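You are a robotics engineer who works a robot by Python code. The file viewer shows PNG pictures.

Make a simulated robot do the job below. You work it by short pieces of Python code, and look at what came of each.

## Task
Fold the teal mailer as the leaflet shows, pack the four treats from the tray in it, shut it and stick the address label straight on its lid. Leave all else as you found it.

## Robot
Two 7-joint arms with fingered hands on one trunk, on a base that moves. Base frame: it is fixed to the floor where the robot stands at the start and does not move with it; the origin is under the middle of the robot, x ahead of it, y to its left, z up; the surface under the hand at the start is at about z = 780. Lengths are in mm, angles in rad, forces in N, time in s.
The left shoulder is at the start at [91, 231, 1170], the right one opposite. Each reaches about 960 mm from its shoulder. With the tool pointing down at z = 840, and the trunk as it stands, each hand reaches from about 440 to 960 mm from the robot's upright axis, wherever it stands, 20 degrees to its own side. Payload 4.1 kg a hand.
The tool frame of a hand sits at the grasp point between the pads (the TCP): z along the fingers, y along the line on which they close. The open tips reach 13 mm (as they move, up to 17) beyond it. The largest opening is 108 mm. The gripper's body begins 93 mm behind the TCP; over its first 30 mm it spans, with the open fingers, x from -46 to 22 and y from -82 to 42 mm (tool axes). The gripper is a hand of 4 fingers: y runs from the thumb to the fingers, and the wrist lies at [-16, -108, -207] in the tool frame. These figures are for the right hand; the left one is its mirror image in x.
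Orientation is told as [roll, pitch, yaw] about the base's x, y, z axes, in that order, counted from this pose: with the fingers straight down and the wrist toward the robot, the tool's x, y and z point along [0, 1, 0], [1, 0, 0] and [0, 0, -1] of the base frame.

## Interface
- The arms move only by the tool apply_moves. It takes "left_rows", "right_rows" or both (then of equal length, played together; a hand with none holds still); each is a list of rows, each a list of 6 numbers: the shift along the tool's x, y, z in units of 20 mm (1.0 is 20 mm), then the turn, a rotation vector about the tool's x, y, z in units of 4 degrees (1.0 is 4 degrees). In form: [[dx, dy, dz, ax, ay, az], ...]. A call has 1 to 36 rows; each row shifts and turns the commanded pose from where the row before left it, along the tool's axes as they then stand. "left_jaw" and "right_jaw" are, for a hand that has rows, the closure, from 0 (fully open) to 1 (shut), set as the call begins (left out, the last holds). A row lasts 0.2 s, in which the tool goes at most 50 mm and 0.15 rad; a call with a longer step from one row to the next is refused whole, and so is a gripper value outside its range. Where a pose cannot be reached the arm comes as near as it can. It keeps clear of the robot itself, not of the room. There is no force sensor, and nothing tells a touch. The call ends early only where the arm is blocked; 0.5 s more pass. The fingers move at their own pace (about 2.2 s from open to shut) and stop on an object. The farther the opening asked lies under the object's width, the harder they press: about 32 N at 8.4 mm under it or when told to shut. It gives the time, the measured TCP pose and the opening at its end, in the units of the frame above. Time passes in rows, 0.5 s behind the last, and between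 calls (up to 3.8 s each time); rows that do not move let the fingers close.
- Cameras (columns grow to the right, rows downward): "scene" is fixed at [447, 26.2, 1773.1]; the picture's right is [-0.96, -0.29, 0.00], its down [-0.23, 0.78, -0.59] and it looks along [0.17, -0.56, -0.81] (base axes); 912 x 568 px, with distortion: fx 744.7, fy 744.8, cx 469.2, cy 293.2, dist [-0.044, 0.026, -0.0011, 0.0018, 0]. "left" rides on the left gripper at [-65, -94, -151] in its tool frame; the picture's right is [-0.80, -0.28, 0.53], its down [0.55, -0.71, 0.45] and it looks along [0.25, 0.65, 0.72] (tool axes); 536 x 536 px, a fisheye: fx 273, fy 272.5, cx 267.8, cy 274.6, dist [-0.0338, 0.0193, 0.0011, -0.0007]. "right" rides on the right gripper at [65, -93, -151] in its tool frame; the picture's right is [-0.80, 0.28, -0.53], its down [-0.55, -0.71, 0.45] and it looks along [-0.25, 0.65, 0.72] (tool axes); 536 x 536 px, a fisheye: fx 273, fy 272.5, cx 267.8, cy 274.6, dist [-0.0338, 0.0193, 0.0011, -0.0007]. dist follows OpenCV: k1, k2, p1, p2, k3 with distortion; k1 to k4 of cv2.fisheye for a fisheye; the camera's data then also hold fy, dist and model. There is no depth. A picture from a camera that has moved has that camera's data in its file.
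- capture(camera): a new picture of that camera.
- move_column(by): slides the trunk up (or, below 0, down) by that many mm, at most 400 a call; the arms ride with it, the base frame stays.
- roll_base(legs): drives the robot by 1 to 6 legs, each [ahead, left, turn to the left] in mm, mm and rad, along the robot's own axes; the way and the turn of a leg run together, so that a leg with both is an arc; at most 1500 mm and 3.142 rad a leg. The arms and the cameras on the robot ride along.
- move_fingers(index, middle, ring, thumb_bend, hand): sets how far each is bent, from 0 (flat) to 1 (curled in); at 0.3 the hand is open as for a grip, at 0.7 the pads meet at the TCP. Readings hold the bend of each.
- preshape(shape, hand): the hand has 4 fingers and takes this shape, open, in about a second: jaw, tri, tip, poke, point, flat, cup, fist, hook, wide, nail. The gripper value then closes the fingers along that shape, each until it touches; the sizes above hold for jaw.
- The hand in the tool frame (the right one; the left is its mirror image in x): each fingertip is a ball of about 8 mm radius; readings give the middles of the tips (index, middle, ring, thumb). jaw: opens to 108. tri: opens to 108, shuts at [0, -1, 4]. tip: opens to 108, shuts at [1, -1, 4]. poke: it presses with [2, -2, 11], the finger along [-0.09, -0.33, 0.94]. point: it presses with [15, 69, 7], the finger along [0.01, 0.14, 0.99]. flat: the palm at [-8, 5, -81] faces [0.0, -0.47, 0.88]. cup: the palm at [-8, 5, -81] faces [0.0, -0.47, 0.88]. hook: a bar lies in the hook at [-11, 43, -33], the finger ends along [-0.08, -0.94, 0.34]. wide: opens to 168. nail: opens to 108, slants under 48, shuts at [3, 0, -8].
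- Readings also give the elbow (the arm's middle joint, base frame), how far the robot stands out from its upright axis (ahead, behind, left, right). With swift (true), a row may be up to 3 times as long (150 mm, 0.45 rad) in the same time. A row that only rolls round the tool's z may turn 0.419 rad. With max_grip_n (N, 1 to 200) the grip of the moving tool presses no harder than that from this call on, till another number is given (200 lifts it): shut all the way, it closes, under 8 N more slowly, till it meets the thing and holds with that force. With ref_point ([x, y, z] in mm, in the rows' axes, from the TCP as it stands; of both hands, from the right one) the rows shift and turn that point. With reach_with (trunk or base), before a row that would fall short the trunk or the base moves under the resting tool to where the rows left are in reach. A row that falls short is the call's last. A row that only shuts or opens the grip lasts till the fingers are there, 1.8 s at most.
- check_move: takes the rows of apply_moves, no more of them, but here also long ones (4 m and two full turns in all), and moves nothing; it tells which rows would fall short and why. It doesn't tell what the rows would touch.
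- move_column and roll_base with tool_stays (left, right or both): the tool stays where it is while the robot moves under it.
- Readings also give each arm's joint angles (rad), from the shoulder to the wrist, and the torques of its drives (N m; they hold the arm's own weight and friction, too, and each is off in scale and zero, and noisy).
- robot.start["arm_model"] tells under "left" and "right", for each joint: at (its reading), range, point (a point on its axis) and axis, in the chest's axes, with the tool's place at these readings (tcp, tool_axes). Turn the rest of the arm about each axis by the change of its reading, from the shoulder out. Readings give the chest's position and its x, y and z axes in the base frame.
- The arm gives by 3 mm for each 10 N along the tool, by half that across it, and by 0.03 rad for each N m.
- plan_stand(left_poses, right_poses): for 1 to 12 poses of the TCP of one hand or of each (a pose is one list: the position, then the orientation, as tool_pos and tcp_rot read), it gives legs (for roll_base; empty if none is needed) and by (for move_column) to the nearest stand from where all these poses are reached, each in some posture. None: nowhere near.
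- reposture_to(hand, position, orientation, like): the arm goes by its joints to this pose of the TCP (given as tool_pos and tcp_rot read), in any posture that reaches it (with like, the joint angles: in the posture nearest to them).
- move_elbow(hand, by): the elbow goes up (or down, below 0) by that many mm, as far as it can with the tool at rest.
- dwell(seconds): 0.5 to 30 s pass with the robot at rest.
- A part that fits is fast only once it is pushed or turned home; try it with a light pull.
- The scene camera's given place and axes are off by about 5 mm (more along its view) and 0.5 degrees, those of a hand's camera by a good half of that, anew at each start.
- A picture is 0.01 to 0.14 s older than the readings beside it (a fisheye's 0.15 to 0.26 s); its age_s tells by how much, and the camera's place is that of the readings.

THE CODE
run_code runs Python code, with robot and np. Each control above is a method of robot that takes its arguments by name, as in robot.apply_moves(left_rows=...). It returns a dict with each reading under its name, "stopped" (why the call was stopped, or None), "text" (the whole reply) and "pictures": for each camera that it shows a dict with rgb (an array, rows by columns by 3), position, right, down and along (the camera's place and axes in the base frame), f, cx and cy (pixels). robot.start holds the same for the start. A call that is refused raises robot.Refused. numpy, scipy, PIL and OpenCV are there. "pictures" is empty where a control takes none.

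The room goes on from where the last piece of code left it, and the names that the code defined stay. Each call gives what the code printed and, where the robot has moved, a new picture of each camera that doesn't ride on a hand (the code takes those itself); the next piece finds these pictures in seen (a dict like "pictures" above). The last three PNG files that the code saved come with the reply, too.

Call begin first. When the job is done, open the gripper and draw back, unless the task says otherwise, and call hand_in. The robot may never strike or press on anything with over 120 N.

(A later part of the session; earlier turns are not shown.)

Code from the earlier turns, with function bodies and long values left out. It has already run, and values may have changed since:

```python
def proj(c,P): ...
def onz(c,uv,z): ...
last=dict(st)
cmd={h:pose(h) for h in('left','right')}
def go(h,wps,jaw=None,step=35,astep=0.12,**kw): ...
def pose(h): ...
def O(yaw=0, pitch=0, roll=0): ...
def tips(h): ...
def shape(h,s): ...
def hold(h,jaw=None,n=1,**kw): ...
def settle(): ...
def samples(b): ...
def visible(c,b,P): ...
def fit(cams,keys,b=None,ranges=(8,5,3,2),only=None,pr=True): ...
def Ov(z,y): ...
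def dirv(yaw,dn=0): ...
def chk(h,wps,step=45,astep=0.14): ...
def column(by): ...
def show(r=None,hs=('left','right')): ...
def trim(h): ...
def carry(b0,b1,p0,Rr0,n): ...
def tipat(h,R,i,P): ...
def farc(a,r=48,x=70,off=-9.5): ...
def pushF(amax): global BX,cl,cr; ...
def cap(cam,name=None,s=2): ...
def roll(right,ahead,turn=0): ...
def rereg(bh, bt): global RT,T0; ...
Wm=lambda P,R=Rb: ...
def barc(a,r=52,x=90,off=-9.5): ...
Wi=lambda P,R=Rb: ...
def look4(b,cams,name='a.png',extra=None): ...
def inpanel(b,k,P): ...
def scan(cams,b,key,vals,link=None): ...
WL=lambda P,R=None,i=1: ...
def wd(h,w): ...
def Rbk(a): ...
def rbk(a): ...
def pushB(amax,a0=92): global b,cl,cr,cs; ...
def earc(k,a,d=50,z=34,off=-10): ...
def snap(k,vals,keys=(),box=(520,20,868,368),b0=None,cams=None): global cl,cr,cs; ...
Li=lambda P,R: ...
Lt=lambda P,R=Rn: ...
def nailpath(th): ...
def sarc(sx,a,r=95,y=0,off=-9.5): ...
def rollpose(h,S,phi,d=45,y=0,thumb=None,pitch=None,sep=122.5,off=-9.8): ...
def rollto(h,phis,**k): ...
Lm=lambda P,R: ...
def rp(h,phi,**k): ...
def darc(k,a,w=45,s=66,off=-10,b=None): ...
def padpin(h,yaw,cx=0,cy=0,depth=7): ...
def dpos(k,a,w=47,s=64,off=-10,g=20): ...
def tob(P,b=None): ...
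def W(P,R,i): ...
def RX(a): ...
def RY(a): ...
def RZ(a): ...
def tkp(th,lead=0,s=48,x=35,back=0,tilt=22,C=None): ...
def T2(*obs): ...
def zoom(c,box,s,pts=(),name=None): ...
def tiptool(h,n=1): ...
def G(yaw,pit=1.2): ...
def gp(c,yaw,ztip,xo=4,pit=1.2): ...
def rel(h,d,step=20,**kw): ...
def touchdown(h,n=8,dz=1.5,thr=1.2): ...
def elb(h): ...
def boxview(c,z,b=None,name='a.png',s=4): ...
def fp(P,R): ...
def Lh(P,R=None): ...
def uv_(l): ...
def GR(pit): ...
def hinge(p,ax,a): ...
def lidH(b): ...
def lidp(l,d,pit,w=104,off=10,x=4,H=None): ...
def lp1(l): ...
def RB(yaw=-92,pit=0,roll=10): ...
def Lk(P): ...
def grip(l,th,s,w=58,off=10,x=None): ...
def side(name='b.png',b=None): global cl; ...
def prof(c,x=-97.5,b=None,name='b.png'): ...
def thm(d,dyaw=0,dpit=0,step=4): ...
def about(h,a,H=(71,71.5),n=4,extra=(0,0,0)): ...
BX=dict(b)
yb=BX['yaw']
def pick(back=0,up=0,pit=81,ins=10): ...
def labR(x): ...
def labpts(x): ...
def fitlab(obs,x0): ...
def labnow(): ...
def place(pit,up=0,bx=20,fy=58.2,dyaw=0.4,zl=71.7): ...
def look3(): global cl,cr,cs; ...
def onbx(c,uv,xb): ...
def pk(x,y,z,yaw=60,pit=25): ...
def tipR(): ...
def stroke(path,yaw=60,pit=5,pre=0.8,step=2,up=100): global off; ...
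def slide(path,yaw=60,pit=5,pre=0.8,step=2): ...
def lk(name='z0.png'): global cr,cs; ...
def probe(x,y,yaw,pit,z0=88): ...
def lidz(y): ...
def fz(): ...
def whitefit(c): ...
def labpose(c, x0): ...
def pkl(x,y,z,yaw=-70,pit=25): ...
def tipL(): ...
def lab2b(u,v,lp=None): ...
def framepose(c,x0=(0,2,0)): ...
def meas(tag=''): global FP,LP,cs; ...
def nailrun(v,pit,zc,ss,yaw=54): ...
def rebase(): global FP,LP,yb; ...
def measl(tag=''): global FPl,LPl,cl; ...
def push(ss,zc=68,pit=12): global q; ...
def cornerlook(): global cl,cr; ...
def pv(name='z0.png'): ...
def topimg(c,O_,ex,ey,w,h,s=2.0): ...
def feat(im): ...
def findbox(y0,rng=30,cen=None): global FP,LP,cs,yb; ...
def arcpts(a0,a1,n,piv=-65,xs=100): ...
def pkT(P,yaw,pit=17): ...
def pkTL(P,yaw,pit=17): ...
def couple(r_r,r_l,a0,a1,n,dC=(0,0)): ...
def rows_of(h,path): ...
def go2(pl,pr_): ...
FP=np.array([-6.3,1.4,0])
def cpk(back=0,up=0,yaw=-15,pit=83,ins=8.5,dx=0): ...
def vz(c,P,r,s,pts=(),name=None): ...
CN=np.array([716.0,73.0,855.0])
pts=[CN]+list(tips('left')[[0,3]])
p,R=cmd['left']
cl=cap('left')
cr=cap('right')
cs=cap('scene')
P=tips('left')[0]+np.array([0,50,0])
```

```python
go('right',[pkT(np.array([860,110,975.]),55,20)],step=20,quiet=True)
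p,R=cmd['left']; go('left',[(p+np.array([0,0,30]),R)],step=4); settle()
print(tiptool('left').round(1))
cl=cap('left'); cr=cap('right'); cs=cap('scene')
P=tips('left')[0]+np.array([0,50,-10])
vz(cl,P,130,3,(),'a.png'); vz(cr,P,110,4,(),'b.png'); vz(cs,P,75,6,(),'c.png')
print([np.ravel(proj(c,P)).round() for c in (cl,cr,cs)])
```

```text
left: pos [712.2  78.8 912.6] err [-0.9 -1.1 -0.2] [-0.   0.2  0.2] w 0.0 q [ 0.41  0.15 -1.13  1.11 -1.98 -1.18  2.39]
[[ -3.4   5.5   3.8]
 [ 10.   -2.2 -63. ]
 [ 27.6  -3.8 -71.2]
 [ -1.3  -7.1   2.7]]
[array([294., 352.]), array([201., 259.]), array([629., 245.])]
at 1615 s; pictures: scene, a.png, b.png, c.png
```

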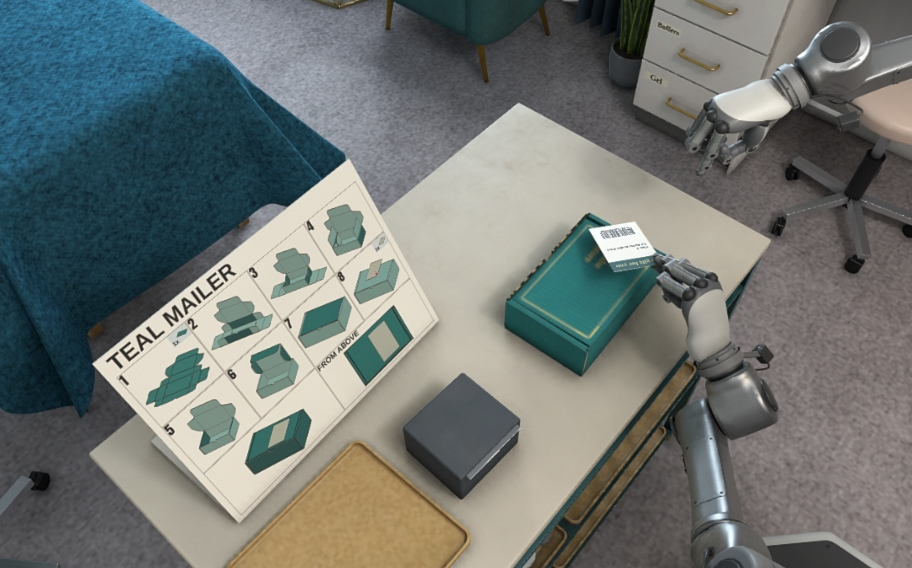

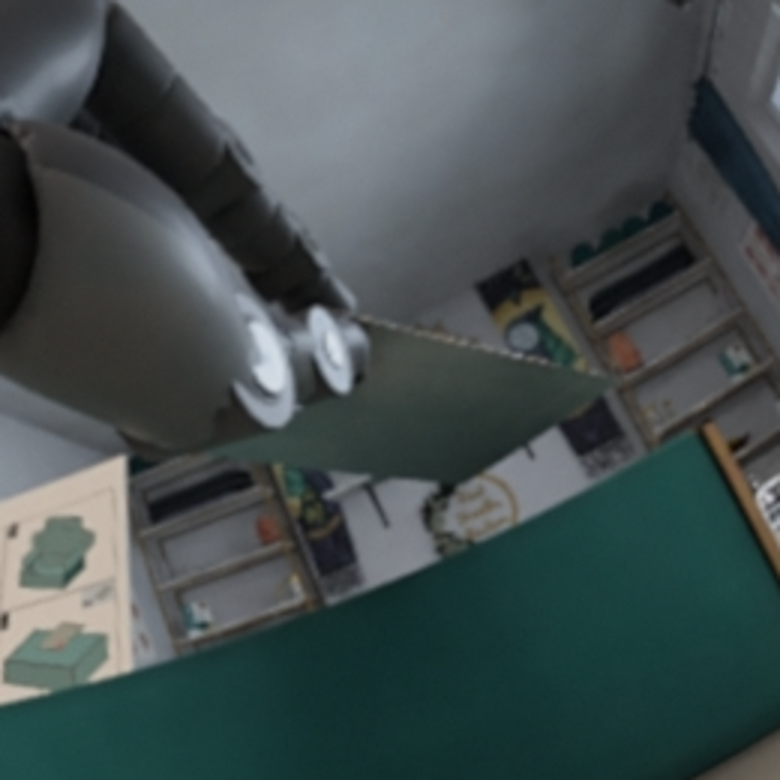

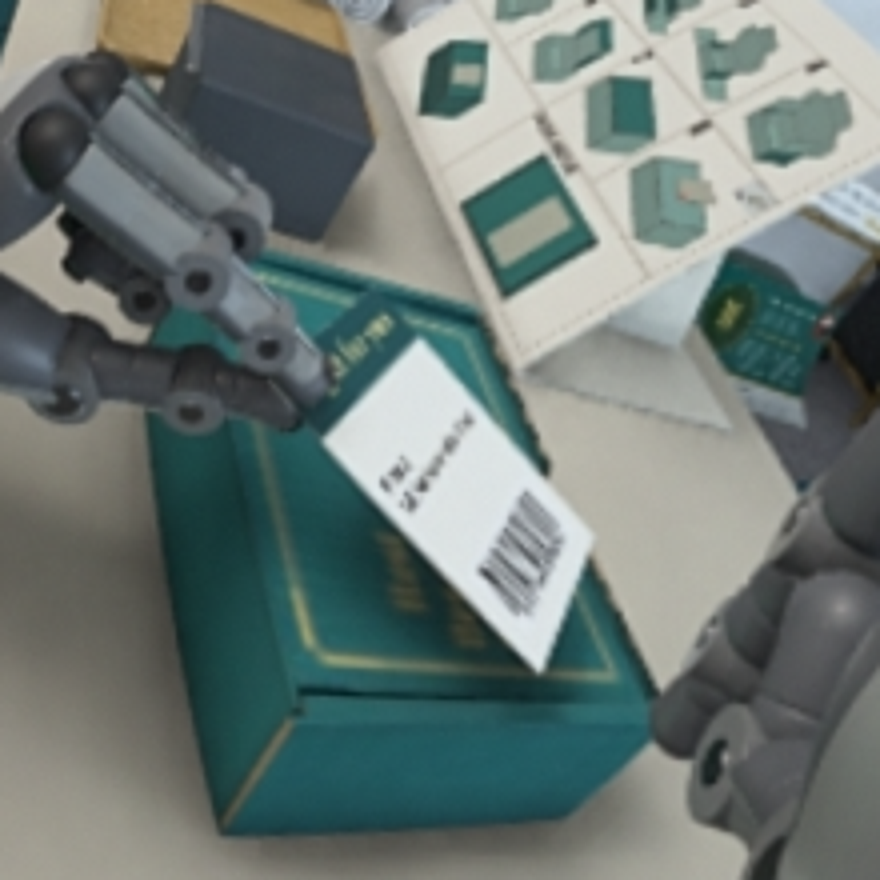

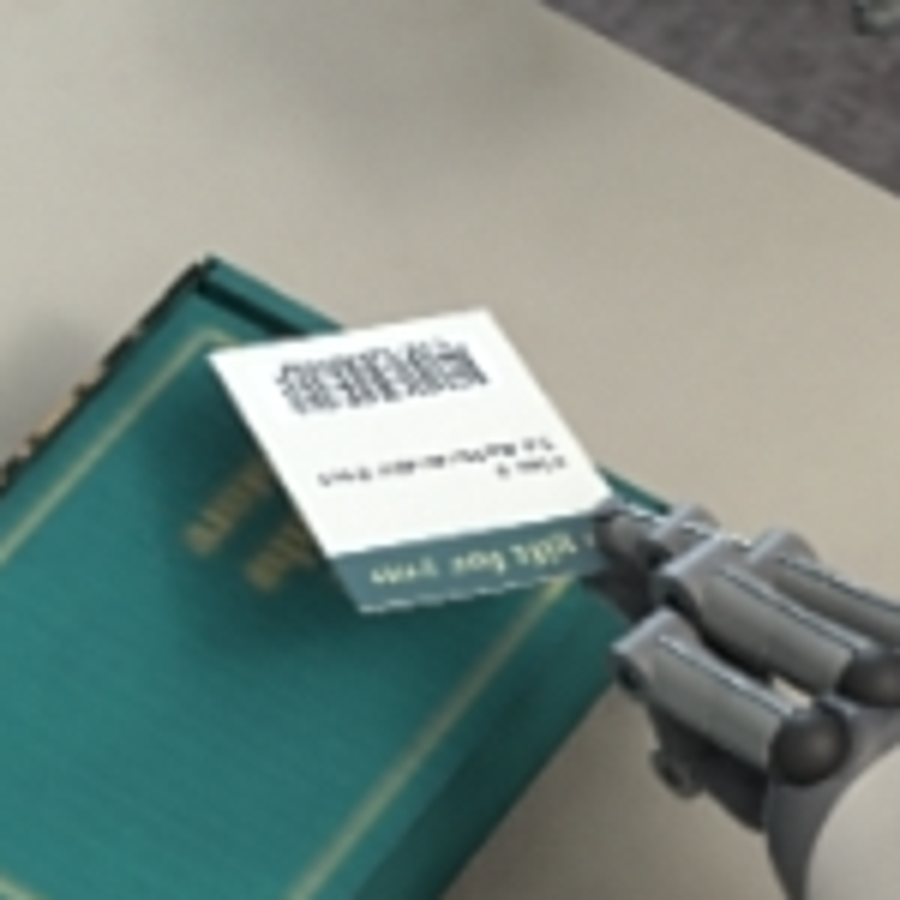

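```python
def px(o,s,x,y): return (o[0]+x/s-0.5,o[1]+y/s-0.5)
obs=[(cs,'FL',px((554,170),6,208,355)),(cs,'FR',px((554,170),6,484,308)),(cs,'NL',px((554,170),6,360,612)),
(cr,'FR',px((91,149),4,540,673)),(cr,'FL',px((91,149),4,594,540)),(cr,'NL',px((91,149),4,372,292)),
(cl,'FR',px((164,222),3,618,379)),(cl,'FL',px((164,222),3,447,483))]
xl,res=fitlab(obs,[690,100,912,-38,-15,0]); print(xl.round(1),res.round(1))
print({k:v.round(1) for k,v in labpts(xl).items()})
p,R=pose('left'); LT=(R.T@(xl[:3]-p),R.T@labR(xl)); print(LT[0].round(1),LT[1].round(3))
print('tips in label',((tips('left')[[0,3]]-xl[:3])@labR(xl)).round(1))
```

```text
[684.2  95.  913.5 -36.5 -14.3   1.1] [-0.8  0.4 -0.8  0.7  0.5  1.4  0.9 -1.   0.5 -2.5 -0.4 -2.1  0.8  0.2  4.2  0. ]
{'NL': array([653.8, 117.7, 914.2]), 'NR': array([714.6,  72.2, 912.9]), 'FL': array([719.6, 206.5, 886.1]), 'FR': array([780.4, 161. , 884.8])}
[31.3  1.9  8.1] [[-0.928 -0.357 -0.106]
 [-0.062 -0.133  0.989]
 [-0.367  0.925  0.101]]
tips in label [[33.6  7.9  6.8]
 [32.8  7.8 -6. ]]
at 1615 s; pictures: none, as the robot has not moved
```

```python
PIN=np.array([33,7.9,0.])
def onprn(up,yaw=15.5,pit=83,lyaw=-6,N=np.array([352,63.5,855.6])):
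    R=O(yaw,pit); P=N+RZ(lyaw)@PIN+np.array([0,0,up])
    return P-R@(LT[0]+LT[1]@PIN),R
p,R=cmd['left']
w=[(p+np.array([-30,-5,15]),R),onprn(65)]
chk('left',w+[onprn(0)])
go('left',w,step=14,astep=0.04); settle()
print(tiptool('left').round(1))
cl=cap('left'); cs=cap('scene')
L=labnow(); print({k:v.round(1) for k,v in L.items()})
P=np.mean(list(L.values()),0)
vz(cl,P,130,3,L.values(),'a.png'); vz(cs,P,90,5,L.values(),'c.png')
```

```text
10 every row is in reach
left fingertips at the last pose, as now bent (base frame): [[496.0, -396.0, 861.0], [431.0, -375.0, 861.0], [426.0, -356.0, 861.0], [493.0, -393.0, 849.0]]
left: pos [383.3  61.9 922.3] err [-1.1 -2.4  0.1] [0.1 0.1 0.4] w 0.0 q [ 0.11  0.54 -0.86  1.45 -1.83 -1.36  2.24]
[[ -1.9   3.4   4.2]
 [ 10.   -2.2 -63. ]
 [ 27.6  -3.8 -71.2]
 [ -1.5  -6.5   3.3]]
{'NL': array([313.6,  65.4, 924. ]), 'NR': array([389.2,  57.5, 922.6]), 'FL': array([324.6, 175.5, 896.2]), 'FR': array([400.2, 167.6, 894.9])}
at 1621 s; pictures: scene, a.png, c.png
```

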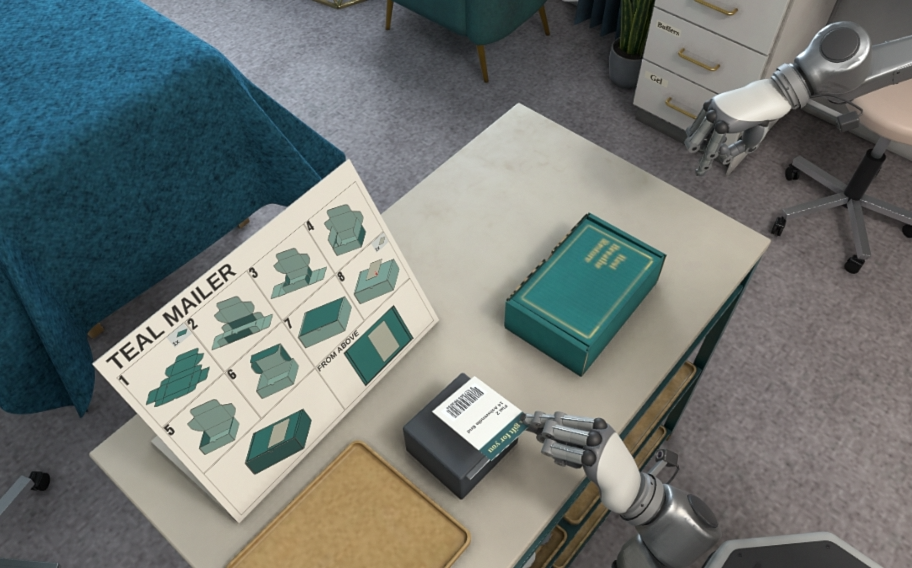

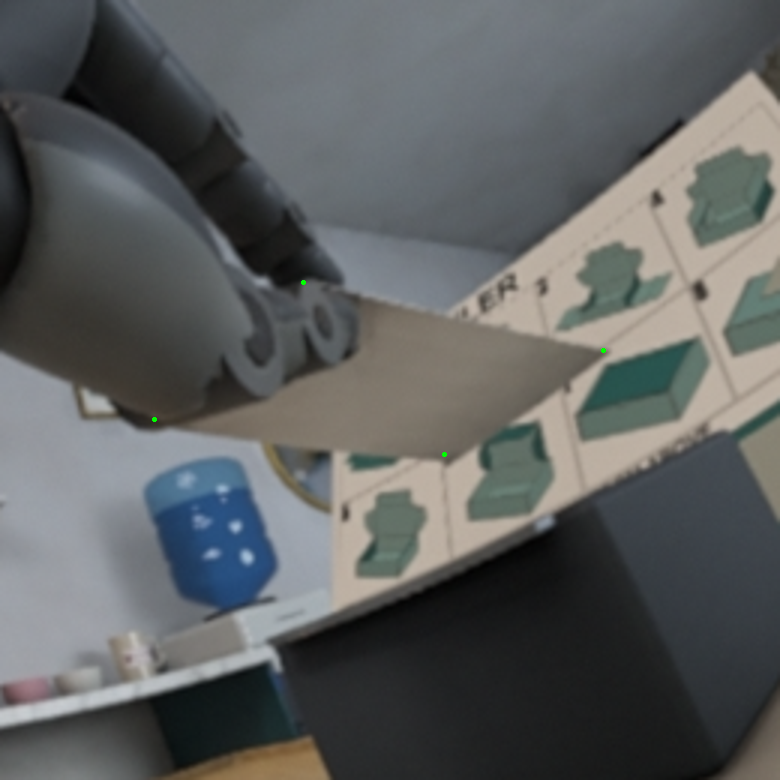

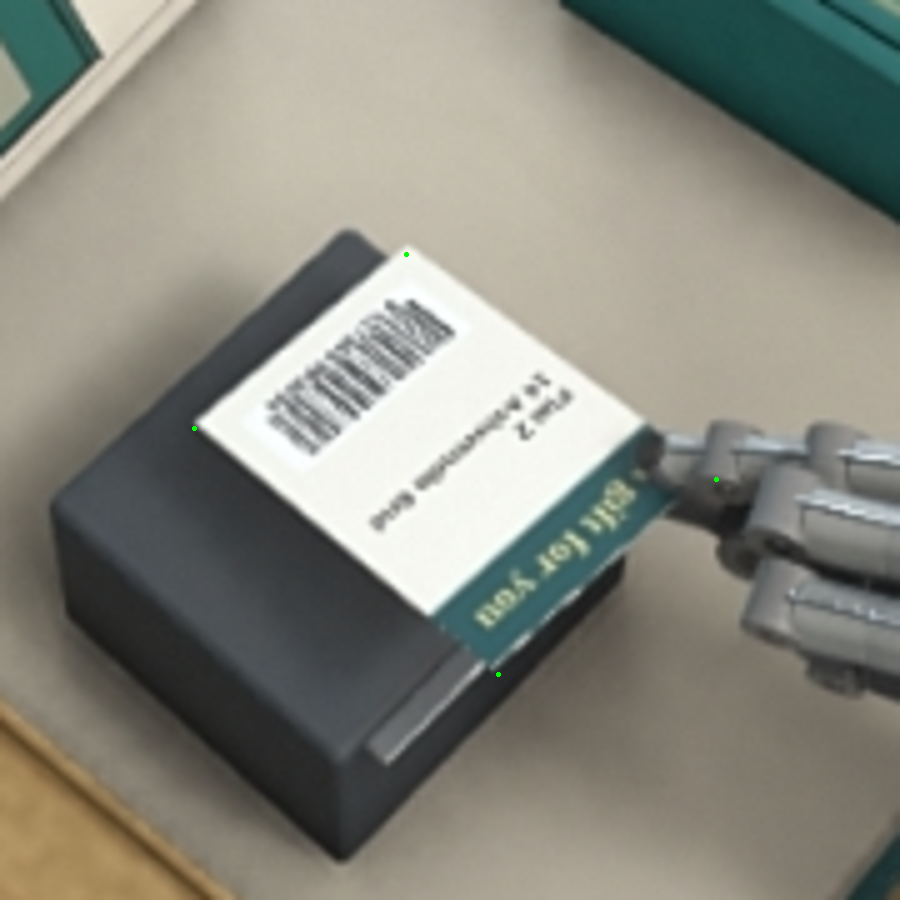

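```python
go('left',[onprn(32)],step=8,quiet=True); go('left',[onprn(2.5)],step=3); settle()
print(tips('left').round(1),tiptool('left').round(1))
cl=cap('left'); cs=cap('scene')
xf=np.array([352,63,855.6,-6,0,0]); L=labpts(xf)
P=np.mean(list(L.values()),0)
vz(cl,P,130,3,L.values(),'a.png'); vz(cs,P,90,5,L.values(),'c.png')
```

```text
left: pos [384.4  61.9 860.4] err [-0.  -2.4  0.7] [0.1 0.  0.4] w 0.0 q [ 0.14  0.46 -0.89  1.2  -1.88 -1.44  2.4 ]
[[384.9  66.9 863.5]
 [391.9  -1.2 865.9]
 [377.3 -14.  865.3]
 [384.6  64.1 852.1]] [[ -1.9   3.4   4.2]
 [ 10.   -2.2 -63. ]
 [ 27.6  -3.8 -71.2]
 [ -0.8  -8.2   2.9]]
at 1625 s; pictures: scene, a.png, c.png
```

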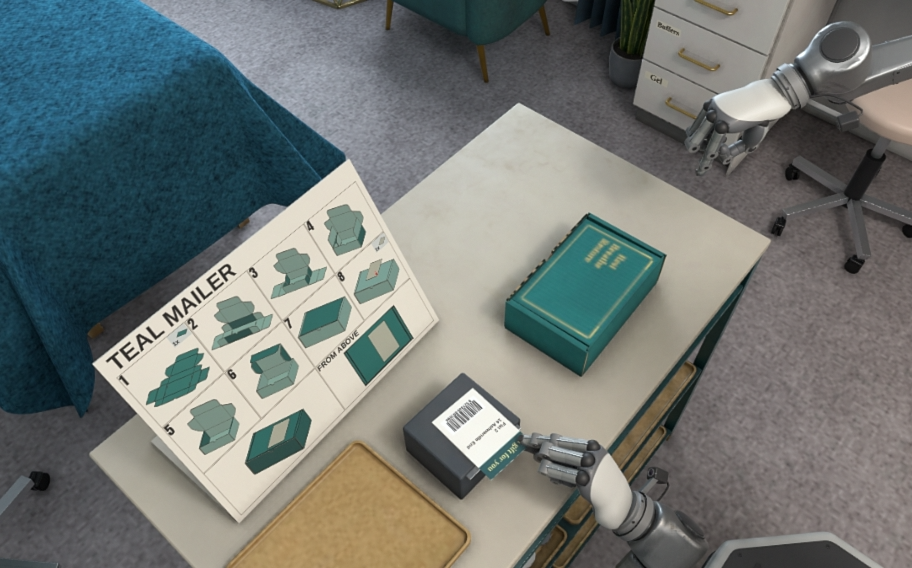

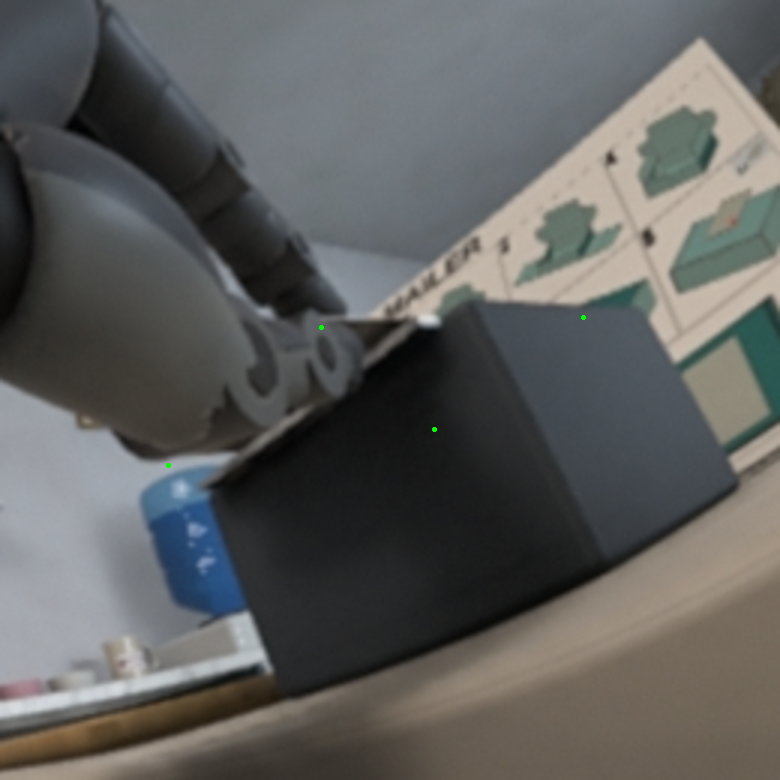

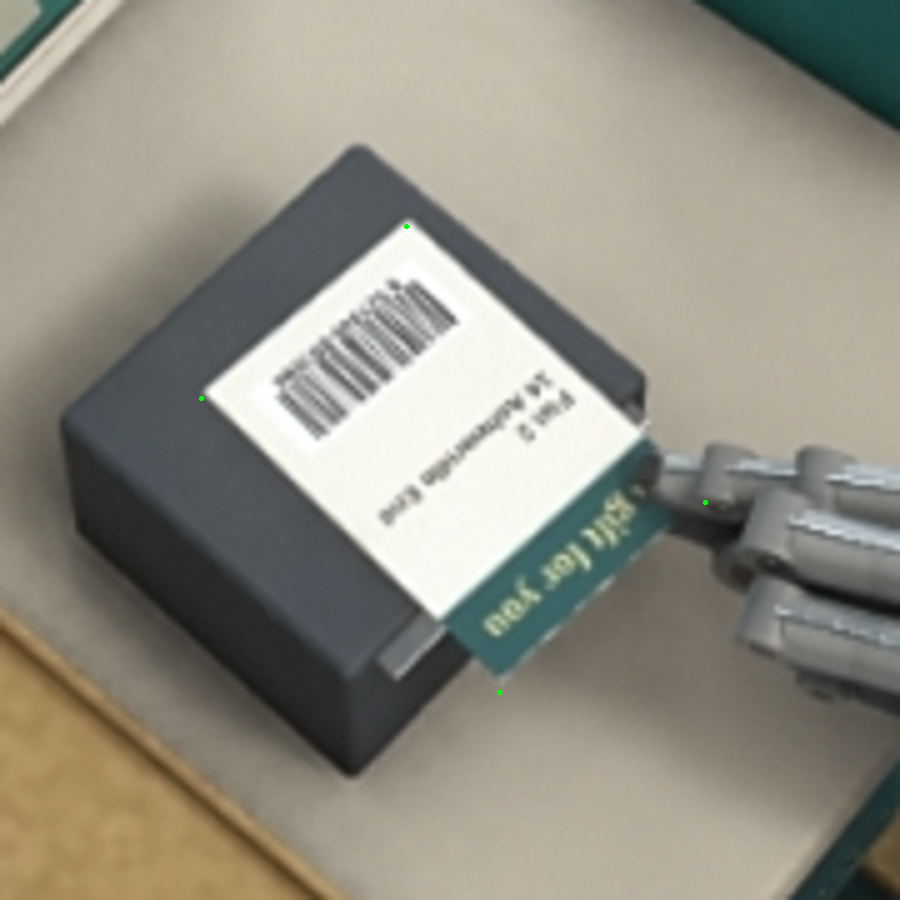

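```python
hold('left',0.72,5); settle()
p,R=cmd['left']; go('left',[(p+np.array([5,-35,0]),R)],step=8); settle()
cl=cap('left'); cs=cap('scene')
vz(cl,P,130,3,L.values(),'a.png'); vz(cs,P,75,6,L.values(),'c.png')
print([np.ravel(proj(c,P)).round() for c in (cl,cs)])
```

```text
left: pos [388.3  26.6 860.8] err [-1.2 -2.7  1.1] [-0.1 -0.   0.4] w 30.1 q [ 0.08  0.48 -0.91  1.28 -1.9  -1.47  2.37]
[array([315., 353.]), array([481., 434.])]
at 1630 s; pictures: scene, a.png, c.png
```

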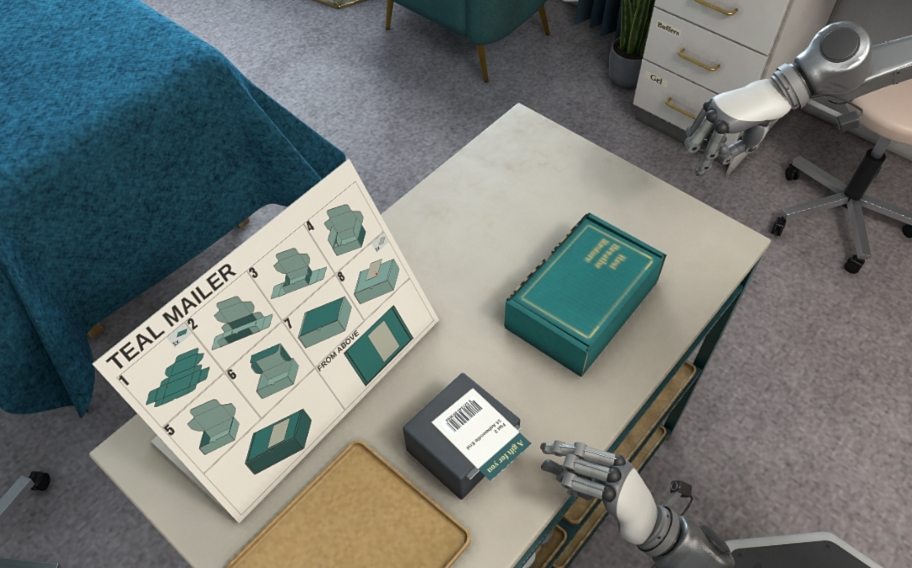

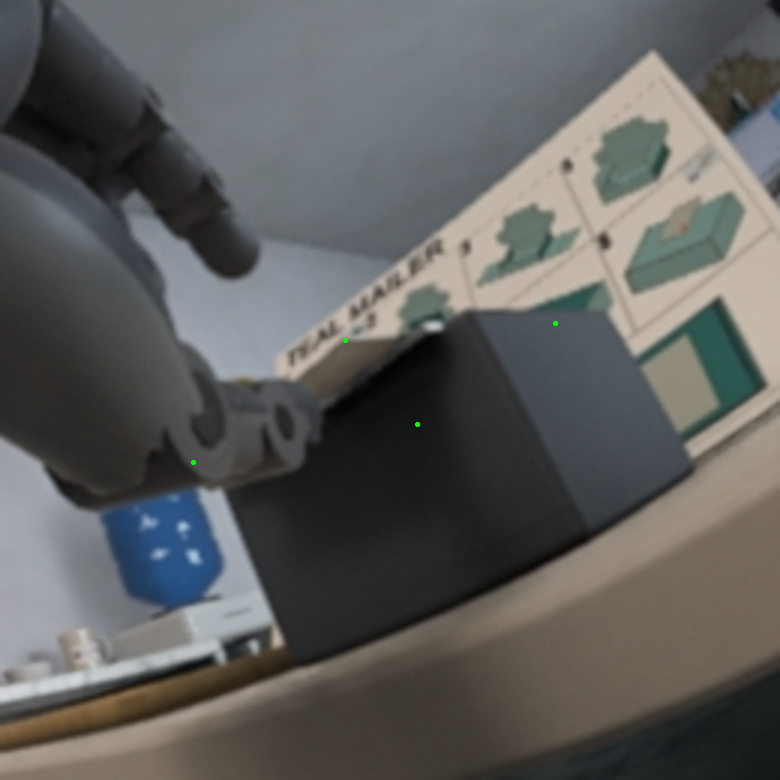

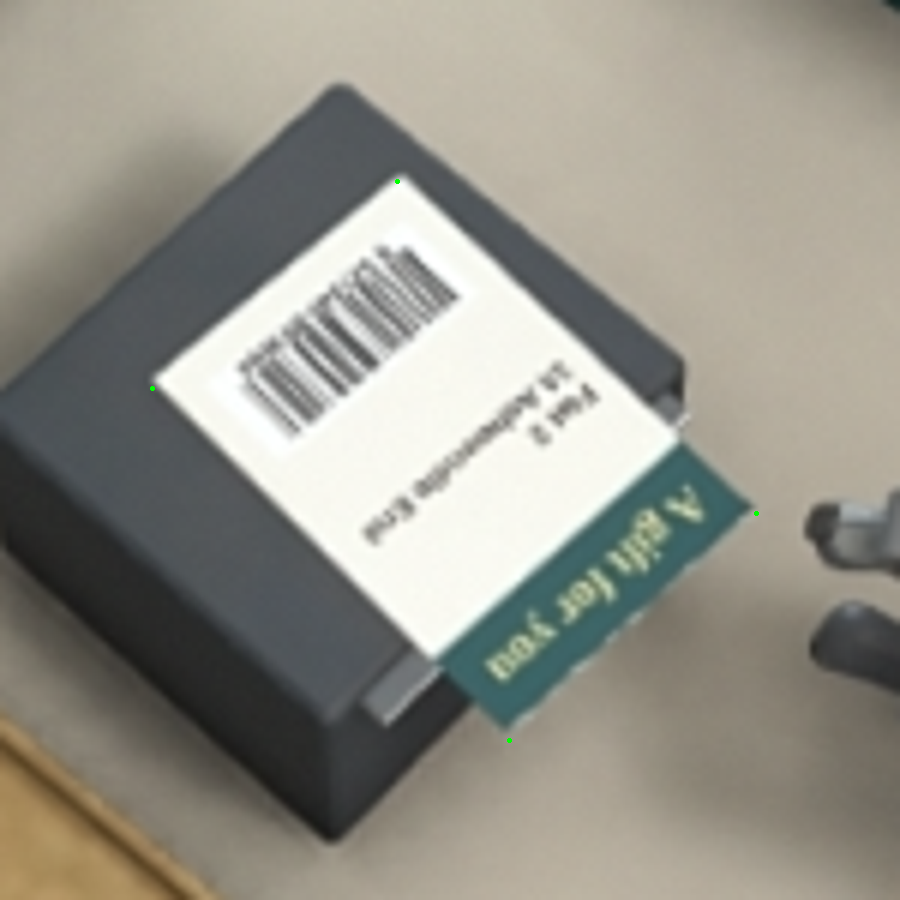

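```python
o=(406,359)
obs=[(cs,'FL',px(o,6,152,381)),(cs,'FR',px(o,6,400,173)),(cs,'NL',px(o,6,508,731)),(cs,'NR',px(o,6,757,509))]
Q={k:onz(cs,np.array(uv),855.0) for c,k,uv in obs}; print({k:v.round(1) for k,v in Q.items()})
cen=np.mean(list(Q.values()),0); a=(Q['FL']+Q['FR']-Q['NL']-Q['NR'])/2; bb=(Q['FR']+Q['NR']-Q['FL']-Q['NL'])/2
print(cen,np.linalg.norm(a),np.linalg.norm(bb),np.degrees(np.arctan2(-a[0],a[1])),np.degrees(np.arctan2(bb[1],bb[0])))
FP,m=framepose(cs,FP); print(FP,m)
boxview(cs,70.3,BX,'a.png',4)
zoom(cs,(230,240,440,490),4,(),'b.png')
cr=cap('right'); zoom(cr,(180,130,340,270),6,(),'c.png')
```

```text
{'FL': array([327.6, 181.8, 855. ]), 'FR': array([404. , 173.7, 855. ]), 'NL': array([315.8,  68.7, 855. ]), 'NR': array([390.9,  59.7, 855. ])}
[359.56843038 120.95178101 855.        ] 114.2092332724696 76.19165993939704 -6.242697846344555 -6.466964869404134
[-0.14432564 -1.05903011  0.72038019] 52
at 1630 s; pictures: a.png, b.png, c.png
```

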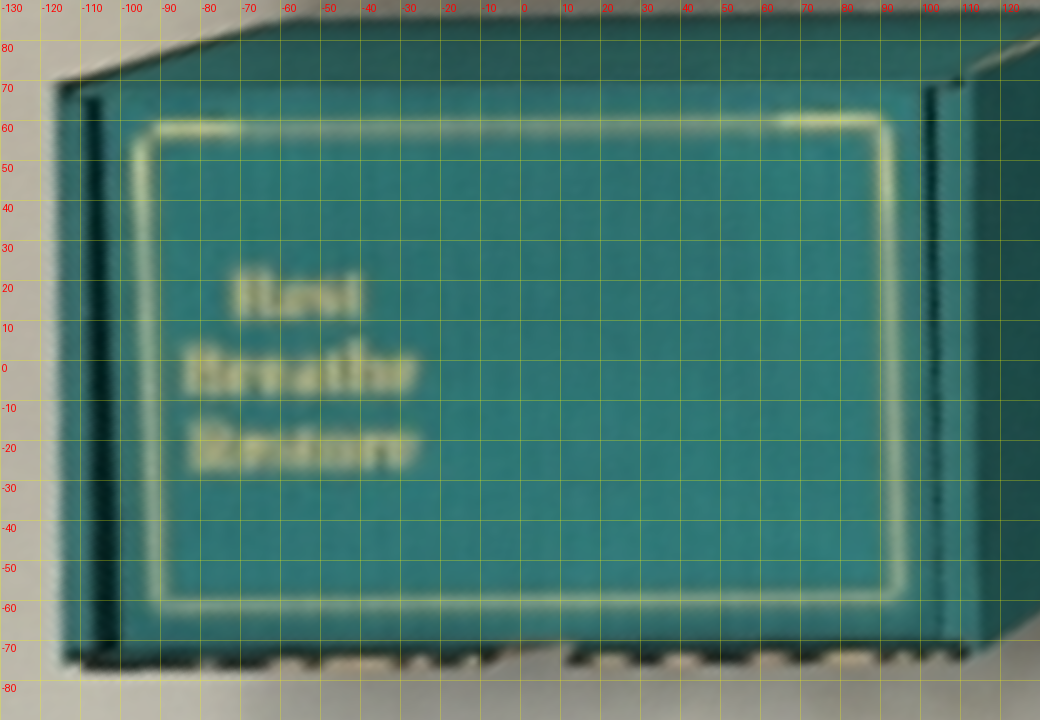

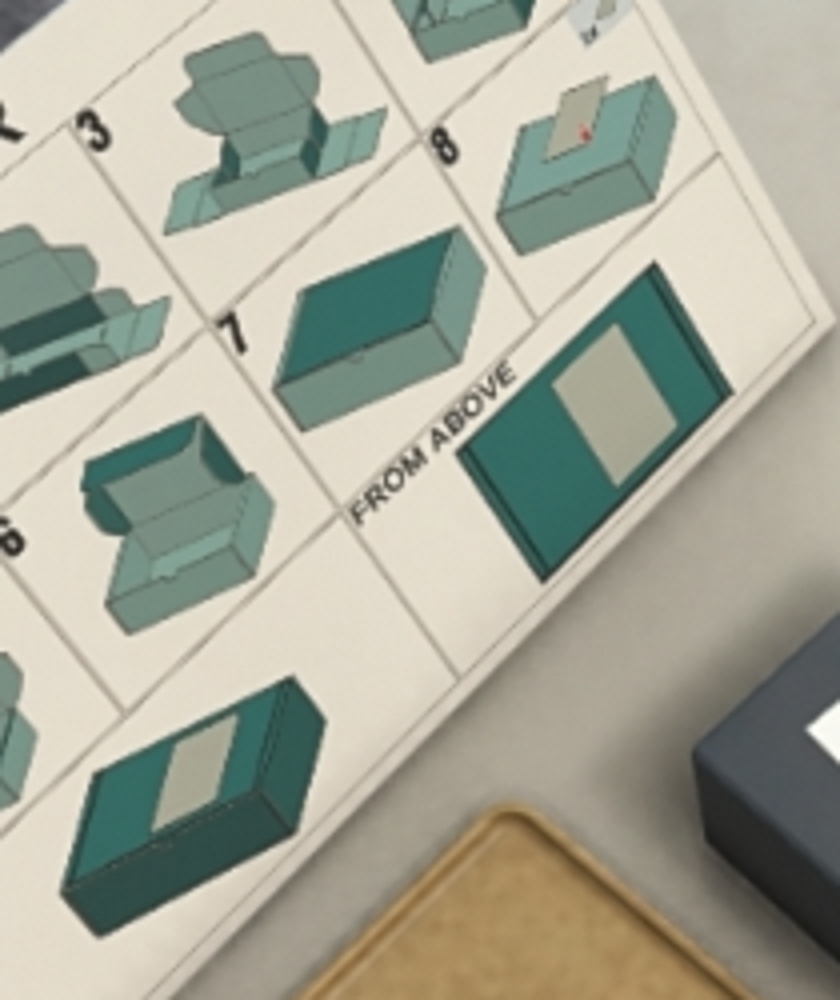

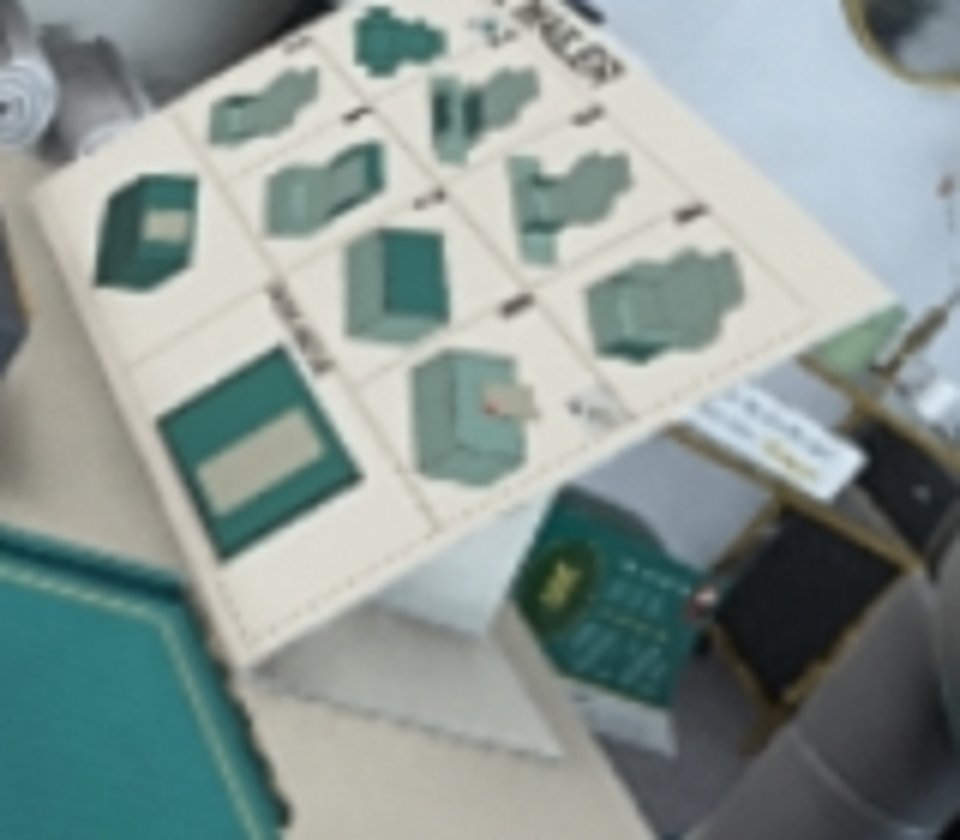

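```python
rebase(); print(BX['x'],BX['y'],yb,FP)
LN=np.array([353.3,64.2,855.3]); ly=-6.3
p,R=cmd['left']
go('left',[(p+np.array([-15,-20,25]),O(5,81))],step=12,astep=0.06,quiet=True)
shape('left','tri'); hold('left',0.7,4,max_grip_n=12); settle()
go('left',[pick(35,0,81,10)],step=12,astep=0.06); settle()
print(tips('left').round(1),tiptool('left').round(1))
go('left',[pick(0,0,81,11)],step=6); settle()
print(tips('left').round(1))
cl=cap('left'); cs=cap('scene')
L=labpts(np.r_[LN,ly,0,0]); P=LN
vz(cl,P,110,4,L.values(),'a.png'); vz(cs,P,90,5,L.values(),'c.png')
```

```text
665.6989694429573 163.75002918957148 182.20208248838372 [0.  1.4 0. ]
left: pos [349.5  34.1 855.3] err [-0.7 -1.8 -0.5] [ 0.2 -0.1 -0.2] w 34.1 q [ 0.14  0.75 -1.02  1.28 -1.97 -1.34  2.77]
[[359.3  41.1 879.8]
 [340.8  42.8 879. ]
 [316.  -23.9 857. ]
 [347.8  33.4 830. ]] [[ -9.   25.1   4.2]
 [  9.6  24.3   4. ]
 [ 26.9  -8.  -60.8]
 [  1.7 -25.4   3.1]]
left: pos [354.1  69.7 854.7] err [-0.  -2.  -1.1] [ 0.1 -0.1  0.1] w 34.1 q [ 0.21  0.71 -1.01  1.21 -1.96 -1.31  2.79]
[[363.8  76.4 879. ]
 [345.2  78.1 878.2]
 [320.5  11.4 856.2]
 [352.2  68.7 829.2]]
at 1639 s; pictures: scene, a.png, c.png
```

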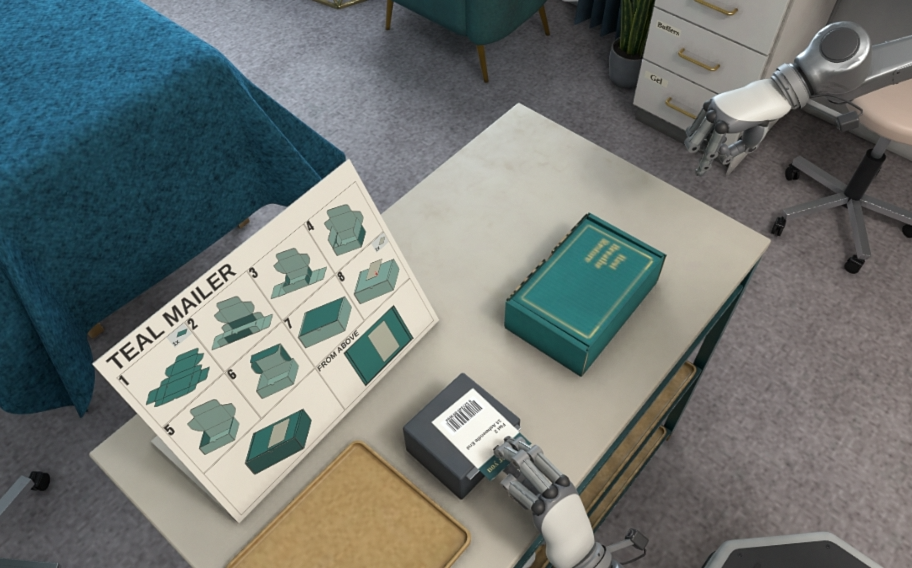

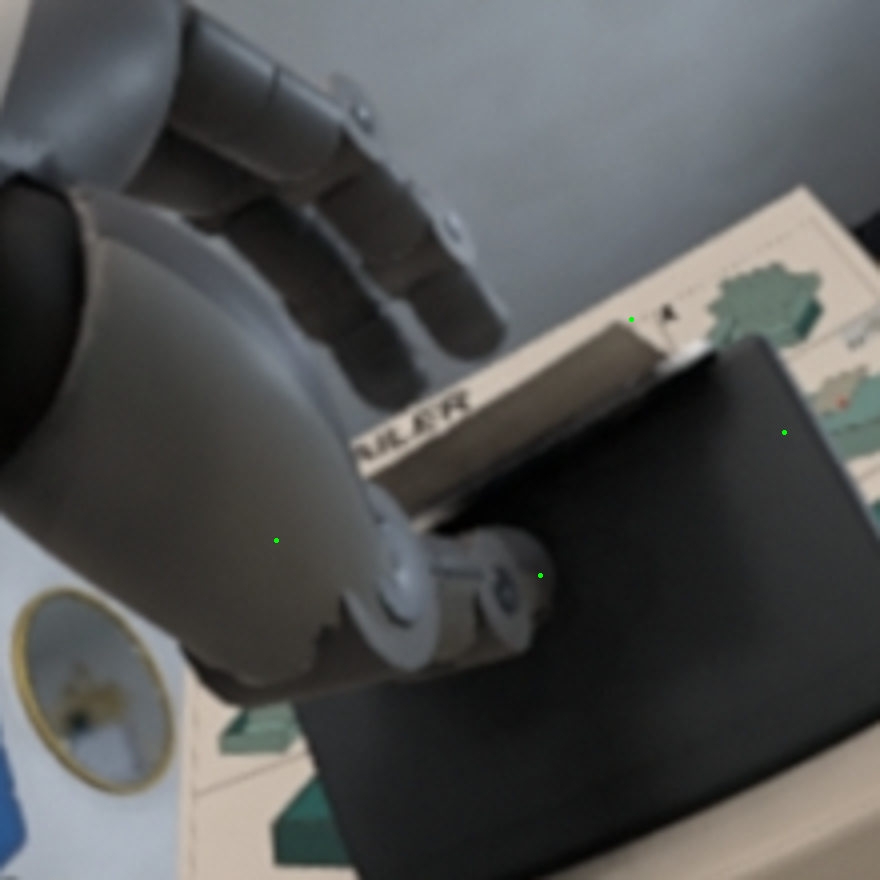

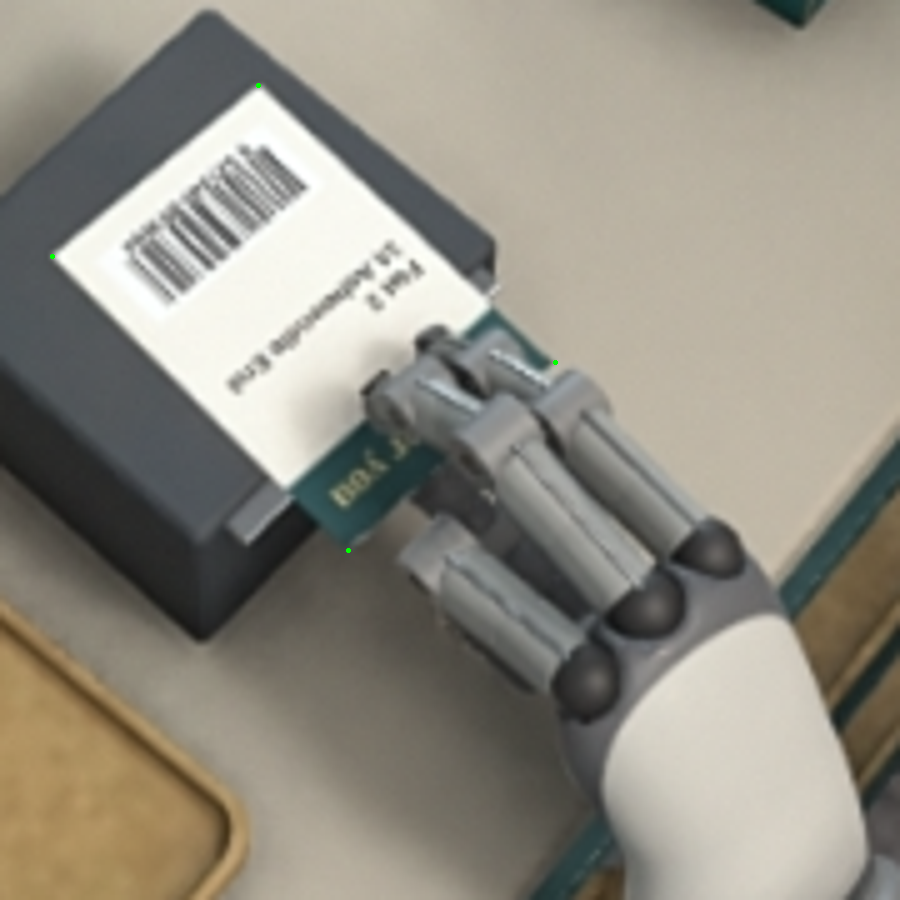

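```python
go('left',[pick(0,1.5,81,13.5)],step=2); settle()
hold('left',0.9,4,max_grip_n=12); hold('left',1.0,5,max_grip_n=12); settle()
print(tips('left').round(1),tiptool('left').round(1))
p,R=cmd['left']; go('left',[(p+np.array([0,0,45]),R)],step=5); settle()
print(tiptool('left').round(1))
cl=cap('left'); cs=cap('scene')
p,R=pose('left'); P=p+np.array([0,45,-10])
vz(cl,P,110,4,(),'a.png'); vz(cs,P,75,6,(),'c.png')
print([np.ravel(proj(c,P)).round() for c in (cl,cs)])
```

```text
left: pos [353.9  72.4 857.5] err [-0.5 -1.8  0.2] [ 0.1 -0.1  0. ] w 34.1 q [ 0.21  0.71 -1.01  1.22 -1.96 -1.3   2.79]
[[364.2  75.5 861.8]
 [344.3  78.  862.3]
 [319.5   5.2 863.1]
 [355.4  74.2 850.8]] [[ -9.8   4.8   3.5]
 [ 10.3   5.4   3.8]
 [ 27.1  -5.4 -70.5]
 [ -1.2  -6.4   3. ]]
left: pos [352.4  71.  901.4] err [-2.  -3.2 -0.9] [ 0.1 -0.1  0.1] w 0.0 q [ 0.19  0.79 -0.98  1.39 -1.91 -1.24  2.7 ]
[[ -8.6   5.9   3.6]
 [  9.1   4.5   4.7]
 [ 27.1  -5.4 -70.5]
 [ -1.2  -5.7   3. ]]
[array([294., 352.]), array([481., 426.])]
at 1648 s; pictures: scene, a.png, c.png
```

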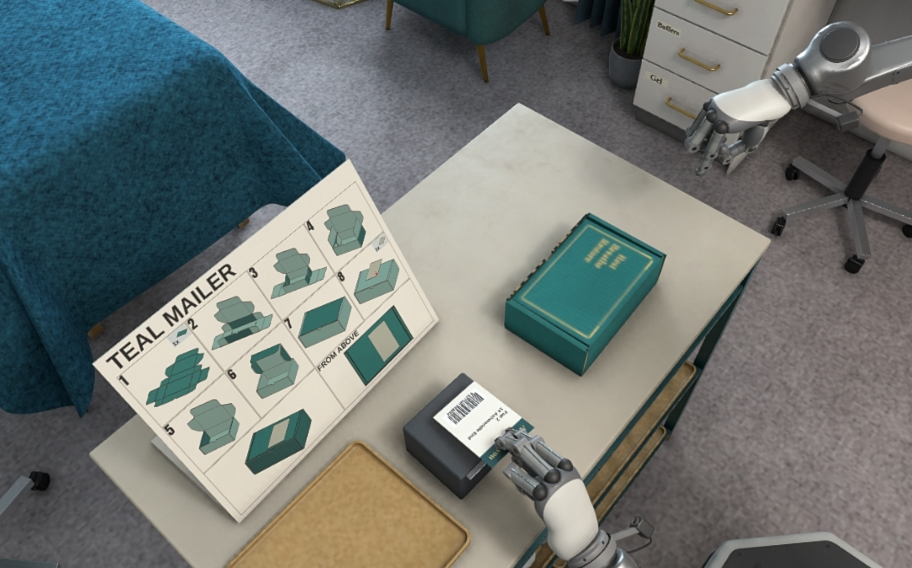

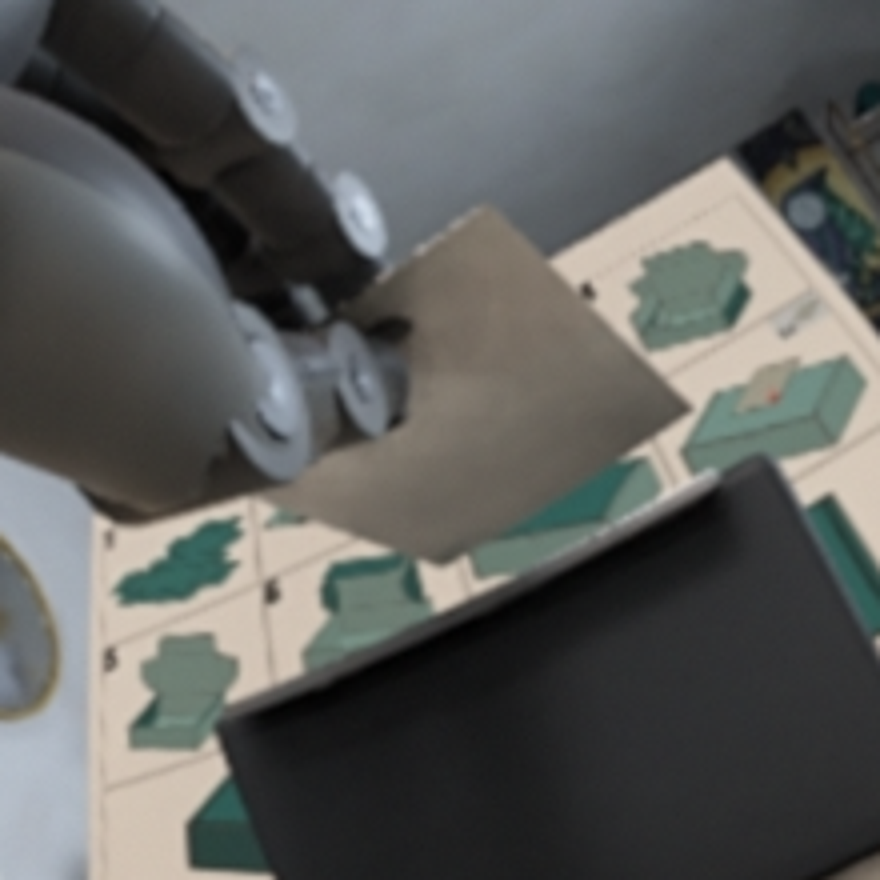

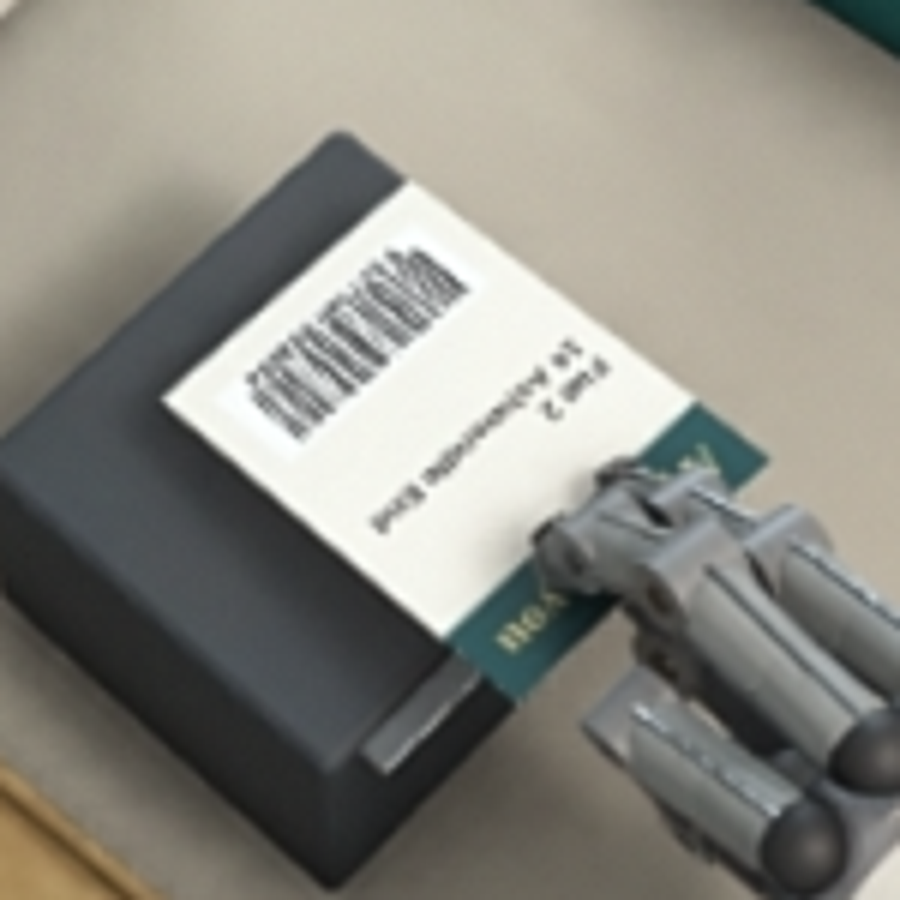

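```python
o=(406,351); ol=(184,242)
obs=[(cs,'FL',px(o,6,160,399)),(cs,'FR',px(o,6,409,177)),(cs,'NL',px(o,6,517,704)),(cs,'NR',px(o,6,771,463)),
(cl,'NR',px(ol,4,486,203)),(cl,'FR',px(ol,4,692,408)),(cl,'FL',px(ol,4,441,565))]
xl,res=fitlab(obs,[352,62,902,-6,-15,0]); print(xl.round(1),res.round(1))
print({k:v.round(1) for k,v in labpts(xl).items()})
p,R=pose('left'); LT=(R.T@(xl[:3]-p),R.T@labR(xl)); print(LT[0].round(1),LT[1].round(3))
print('tips in label',((tips('left')[[0,1,3]]-xl[:3])@labR(xl)).round(1))
def lpose(F,yaw,tilt,roll=0):
    # hand pose that puts the far-edge midpoint at F with the label at yaw/tilt
    Rl=RZ(yaw)@RX(-tilt)@RY(roll); R=Rl@LT[1].T
    return F-R@(LT[0]+LT[1]@np.array([0,114,0.])),R
F0=np.array([361,176.5,855.0])
for t in (20,30,36): 
    p_,R_=lpose(F0,-4,t); print(t,p_.round(1),np.degrees(np.arccos(-R_[2,2])).round(1))
r=chk('left',[lpose(F0+[0,0,15],-4,20),lpose(F0+[0,0,10],-4,36),lpose(F0,-4,36)])
```

```text
[351.   62.5 904.5  -6.2 -12.5  -2.9] [-0.5  0.7 -0.6  1.1 -0.5  0.5 -0.1  0.1  0.4 -0.4  0.5 -0.6  0.5 -0.6]
{'NL': array([313.2,  66.2, 902.6]), 'NR': array([388.7,  58.8, 906.3]), 'FL': array([325.3, 176.8, 877.9]), 'FR': array([400.8, 169.4, 881.6])}
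[ 0.6  1.8 -8.9] [[-0.999  0.     0.049]
 [ 0.049 -0.064  0.997]
 [ 0.004  0.998  0.064]]
tips in label [[ 9.4 12.2  4.4]
 [-8.3 13.4  3.9]
 [ 1.4 12.4 -6.8]]
20 [354.6  77.6 889.7] 73.7
30 [355.1  85.1 906.4] 63.7
36 [355.5  91.  915.7] 57.7
4 every row is in reach
left fingertips at the last pose, as now bent (base frame): [[529.0, -387.0, 917.0], [537.0, -371.0, 917.0], [485.0, -323.0, 950.0], [526.0, -376.0, 908.0]]
at 1648 s; pictures: scene
```

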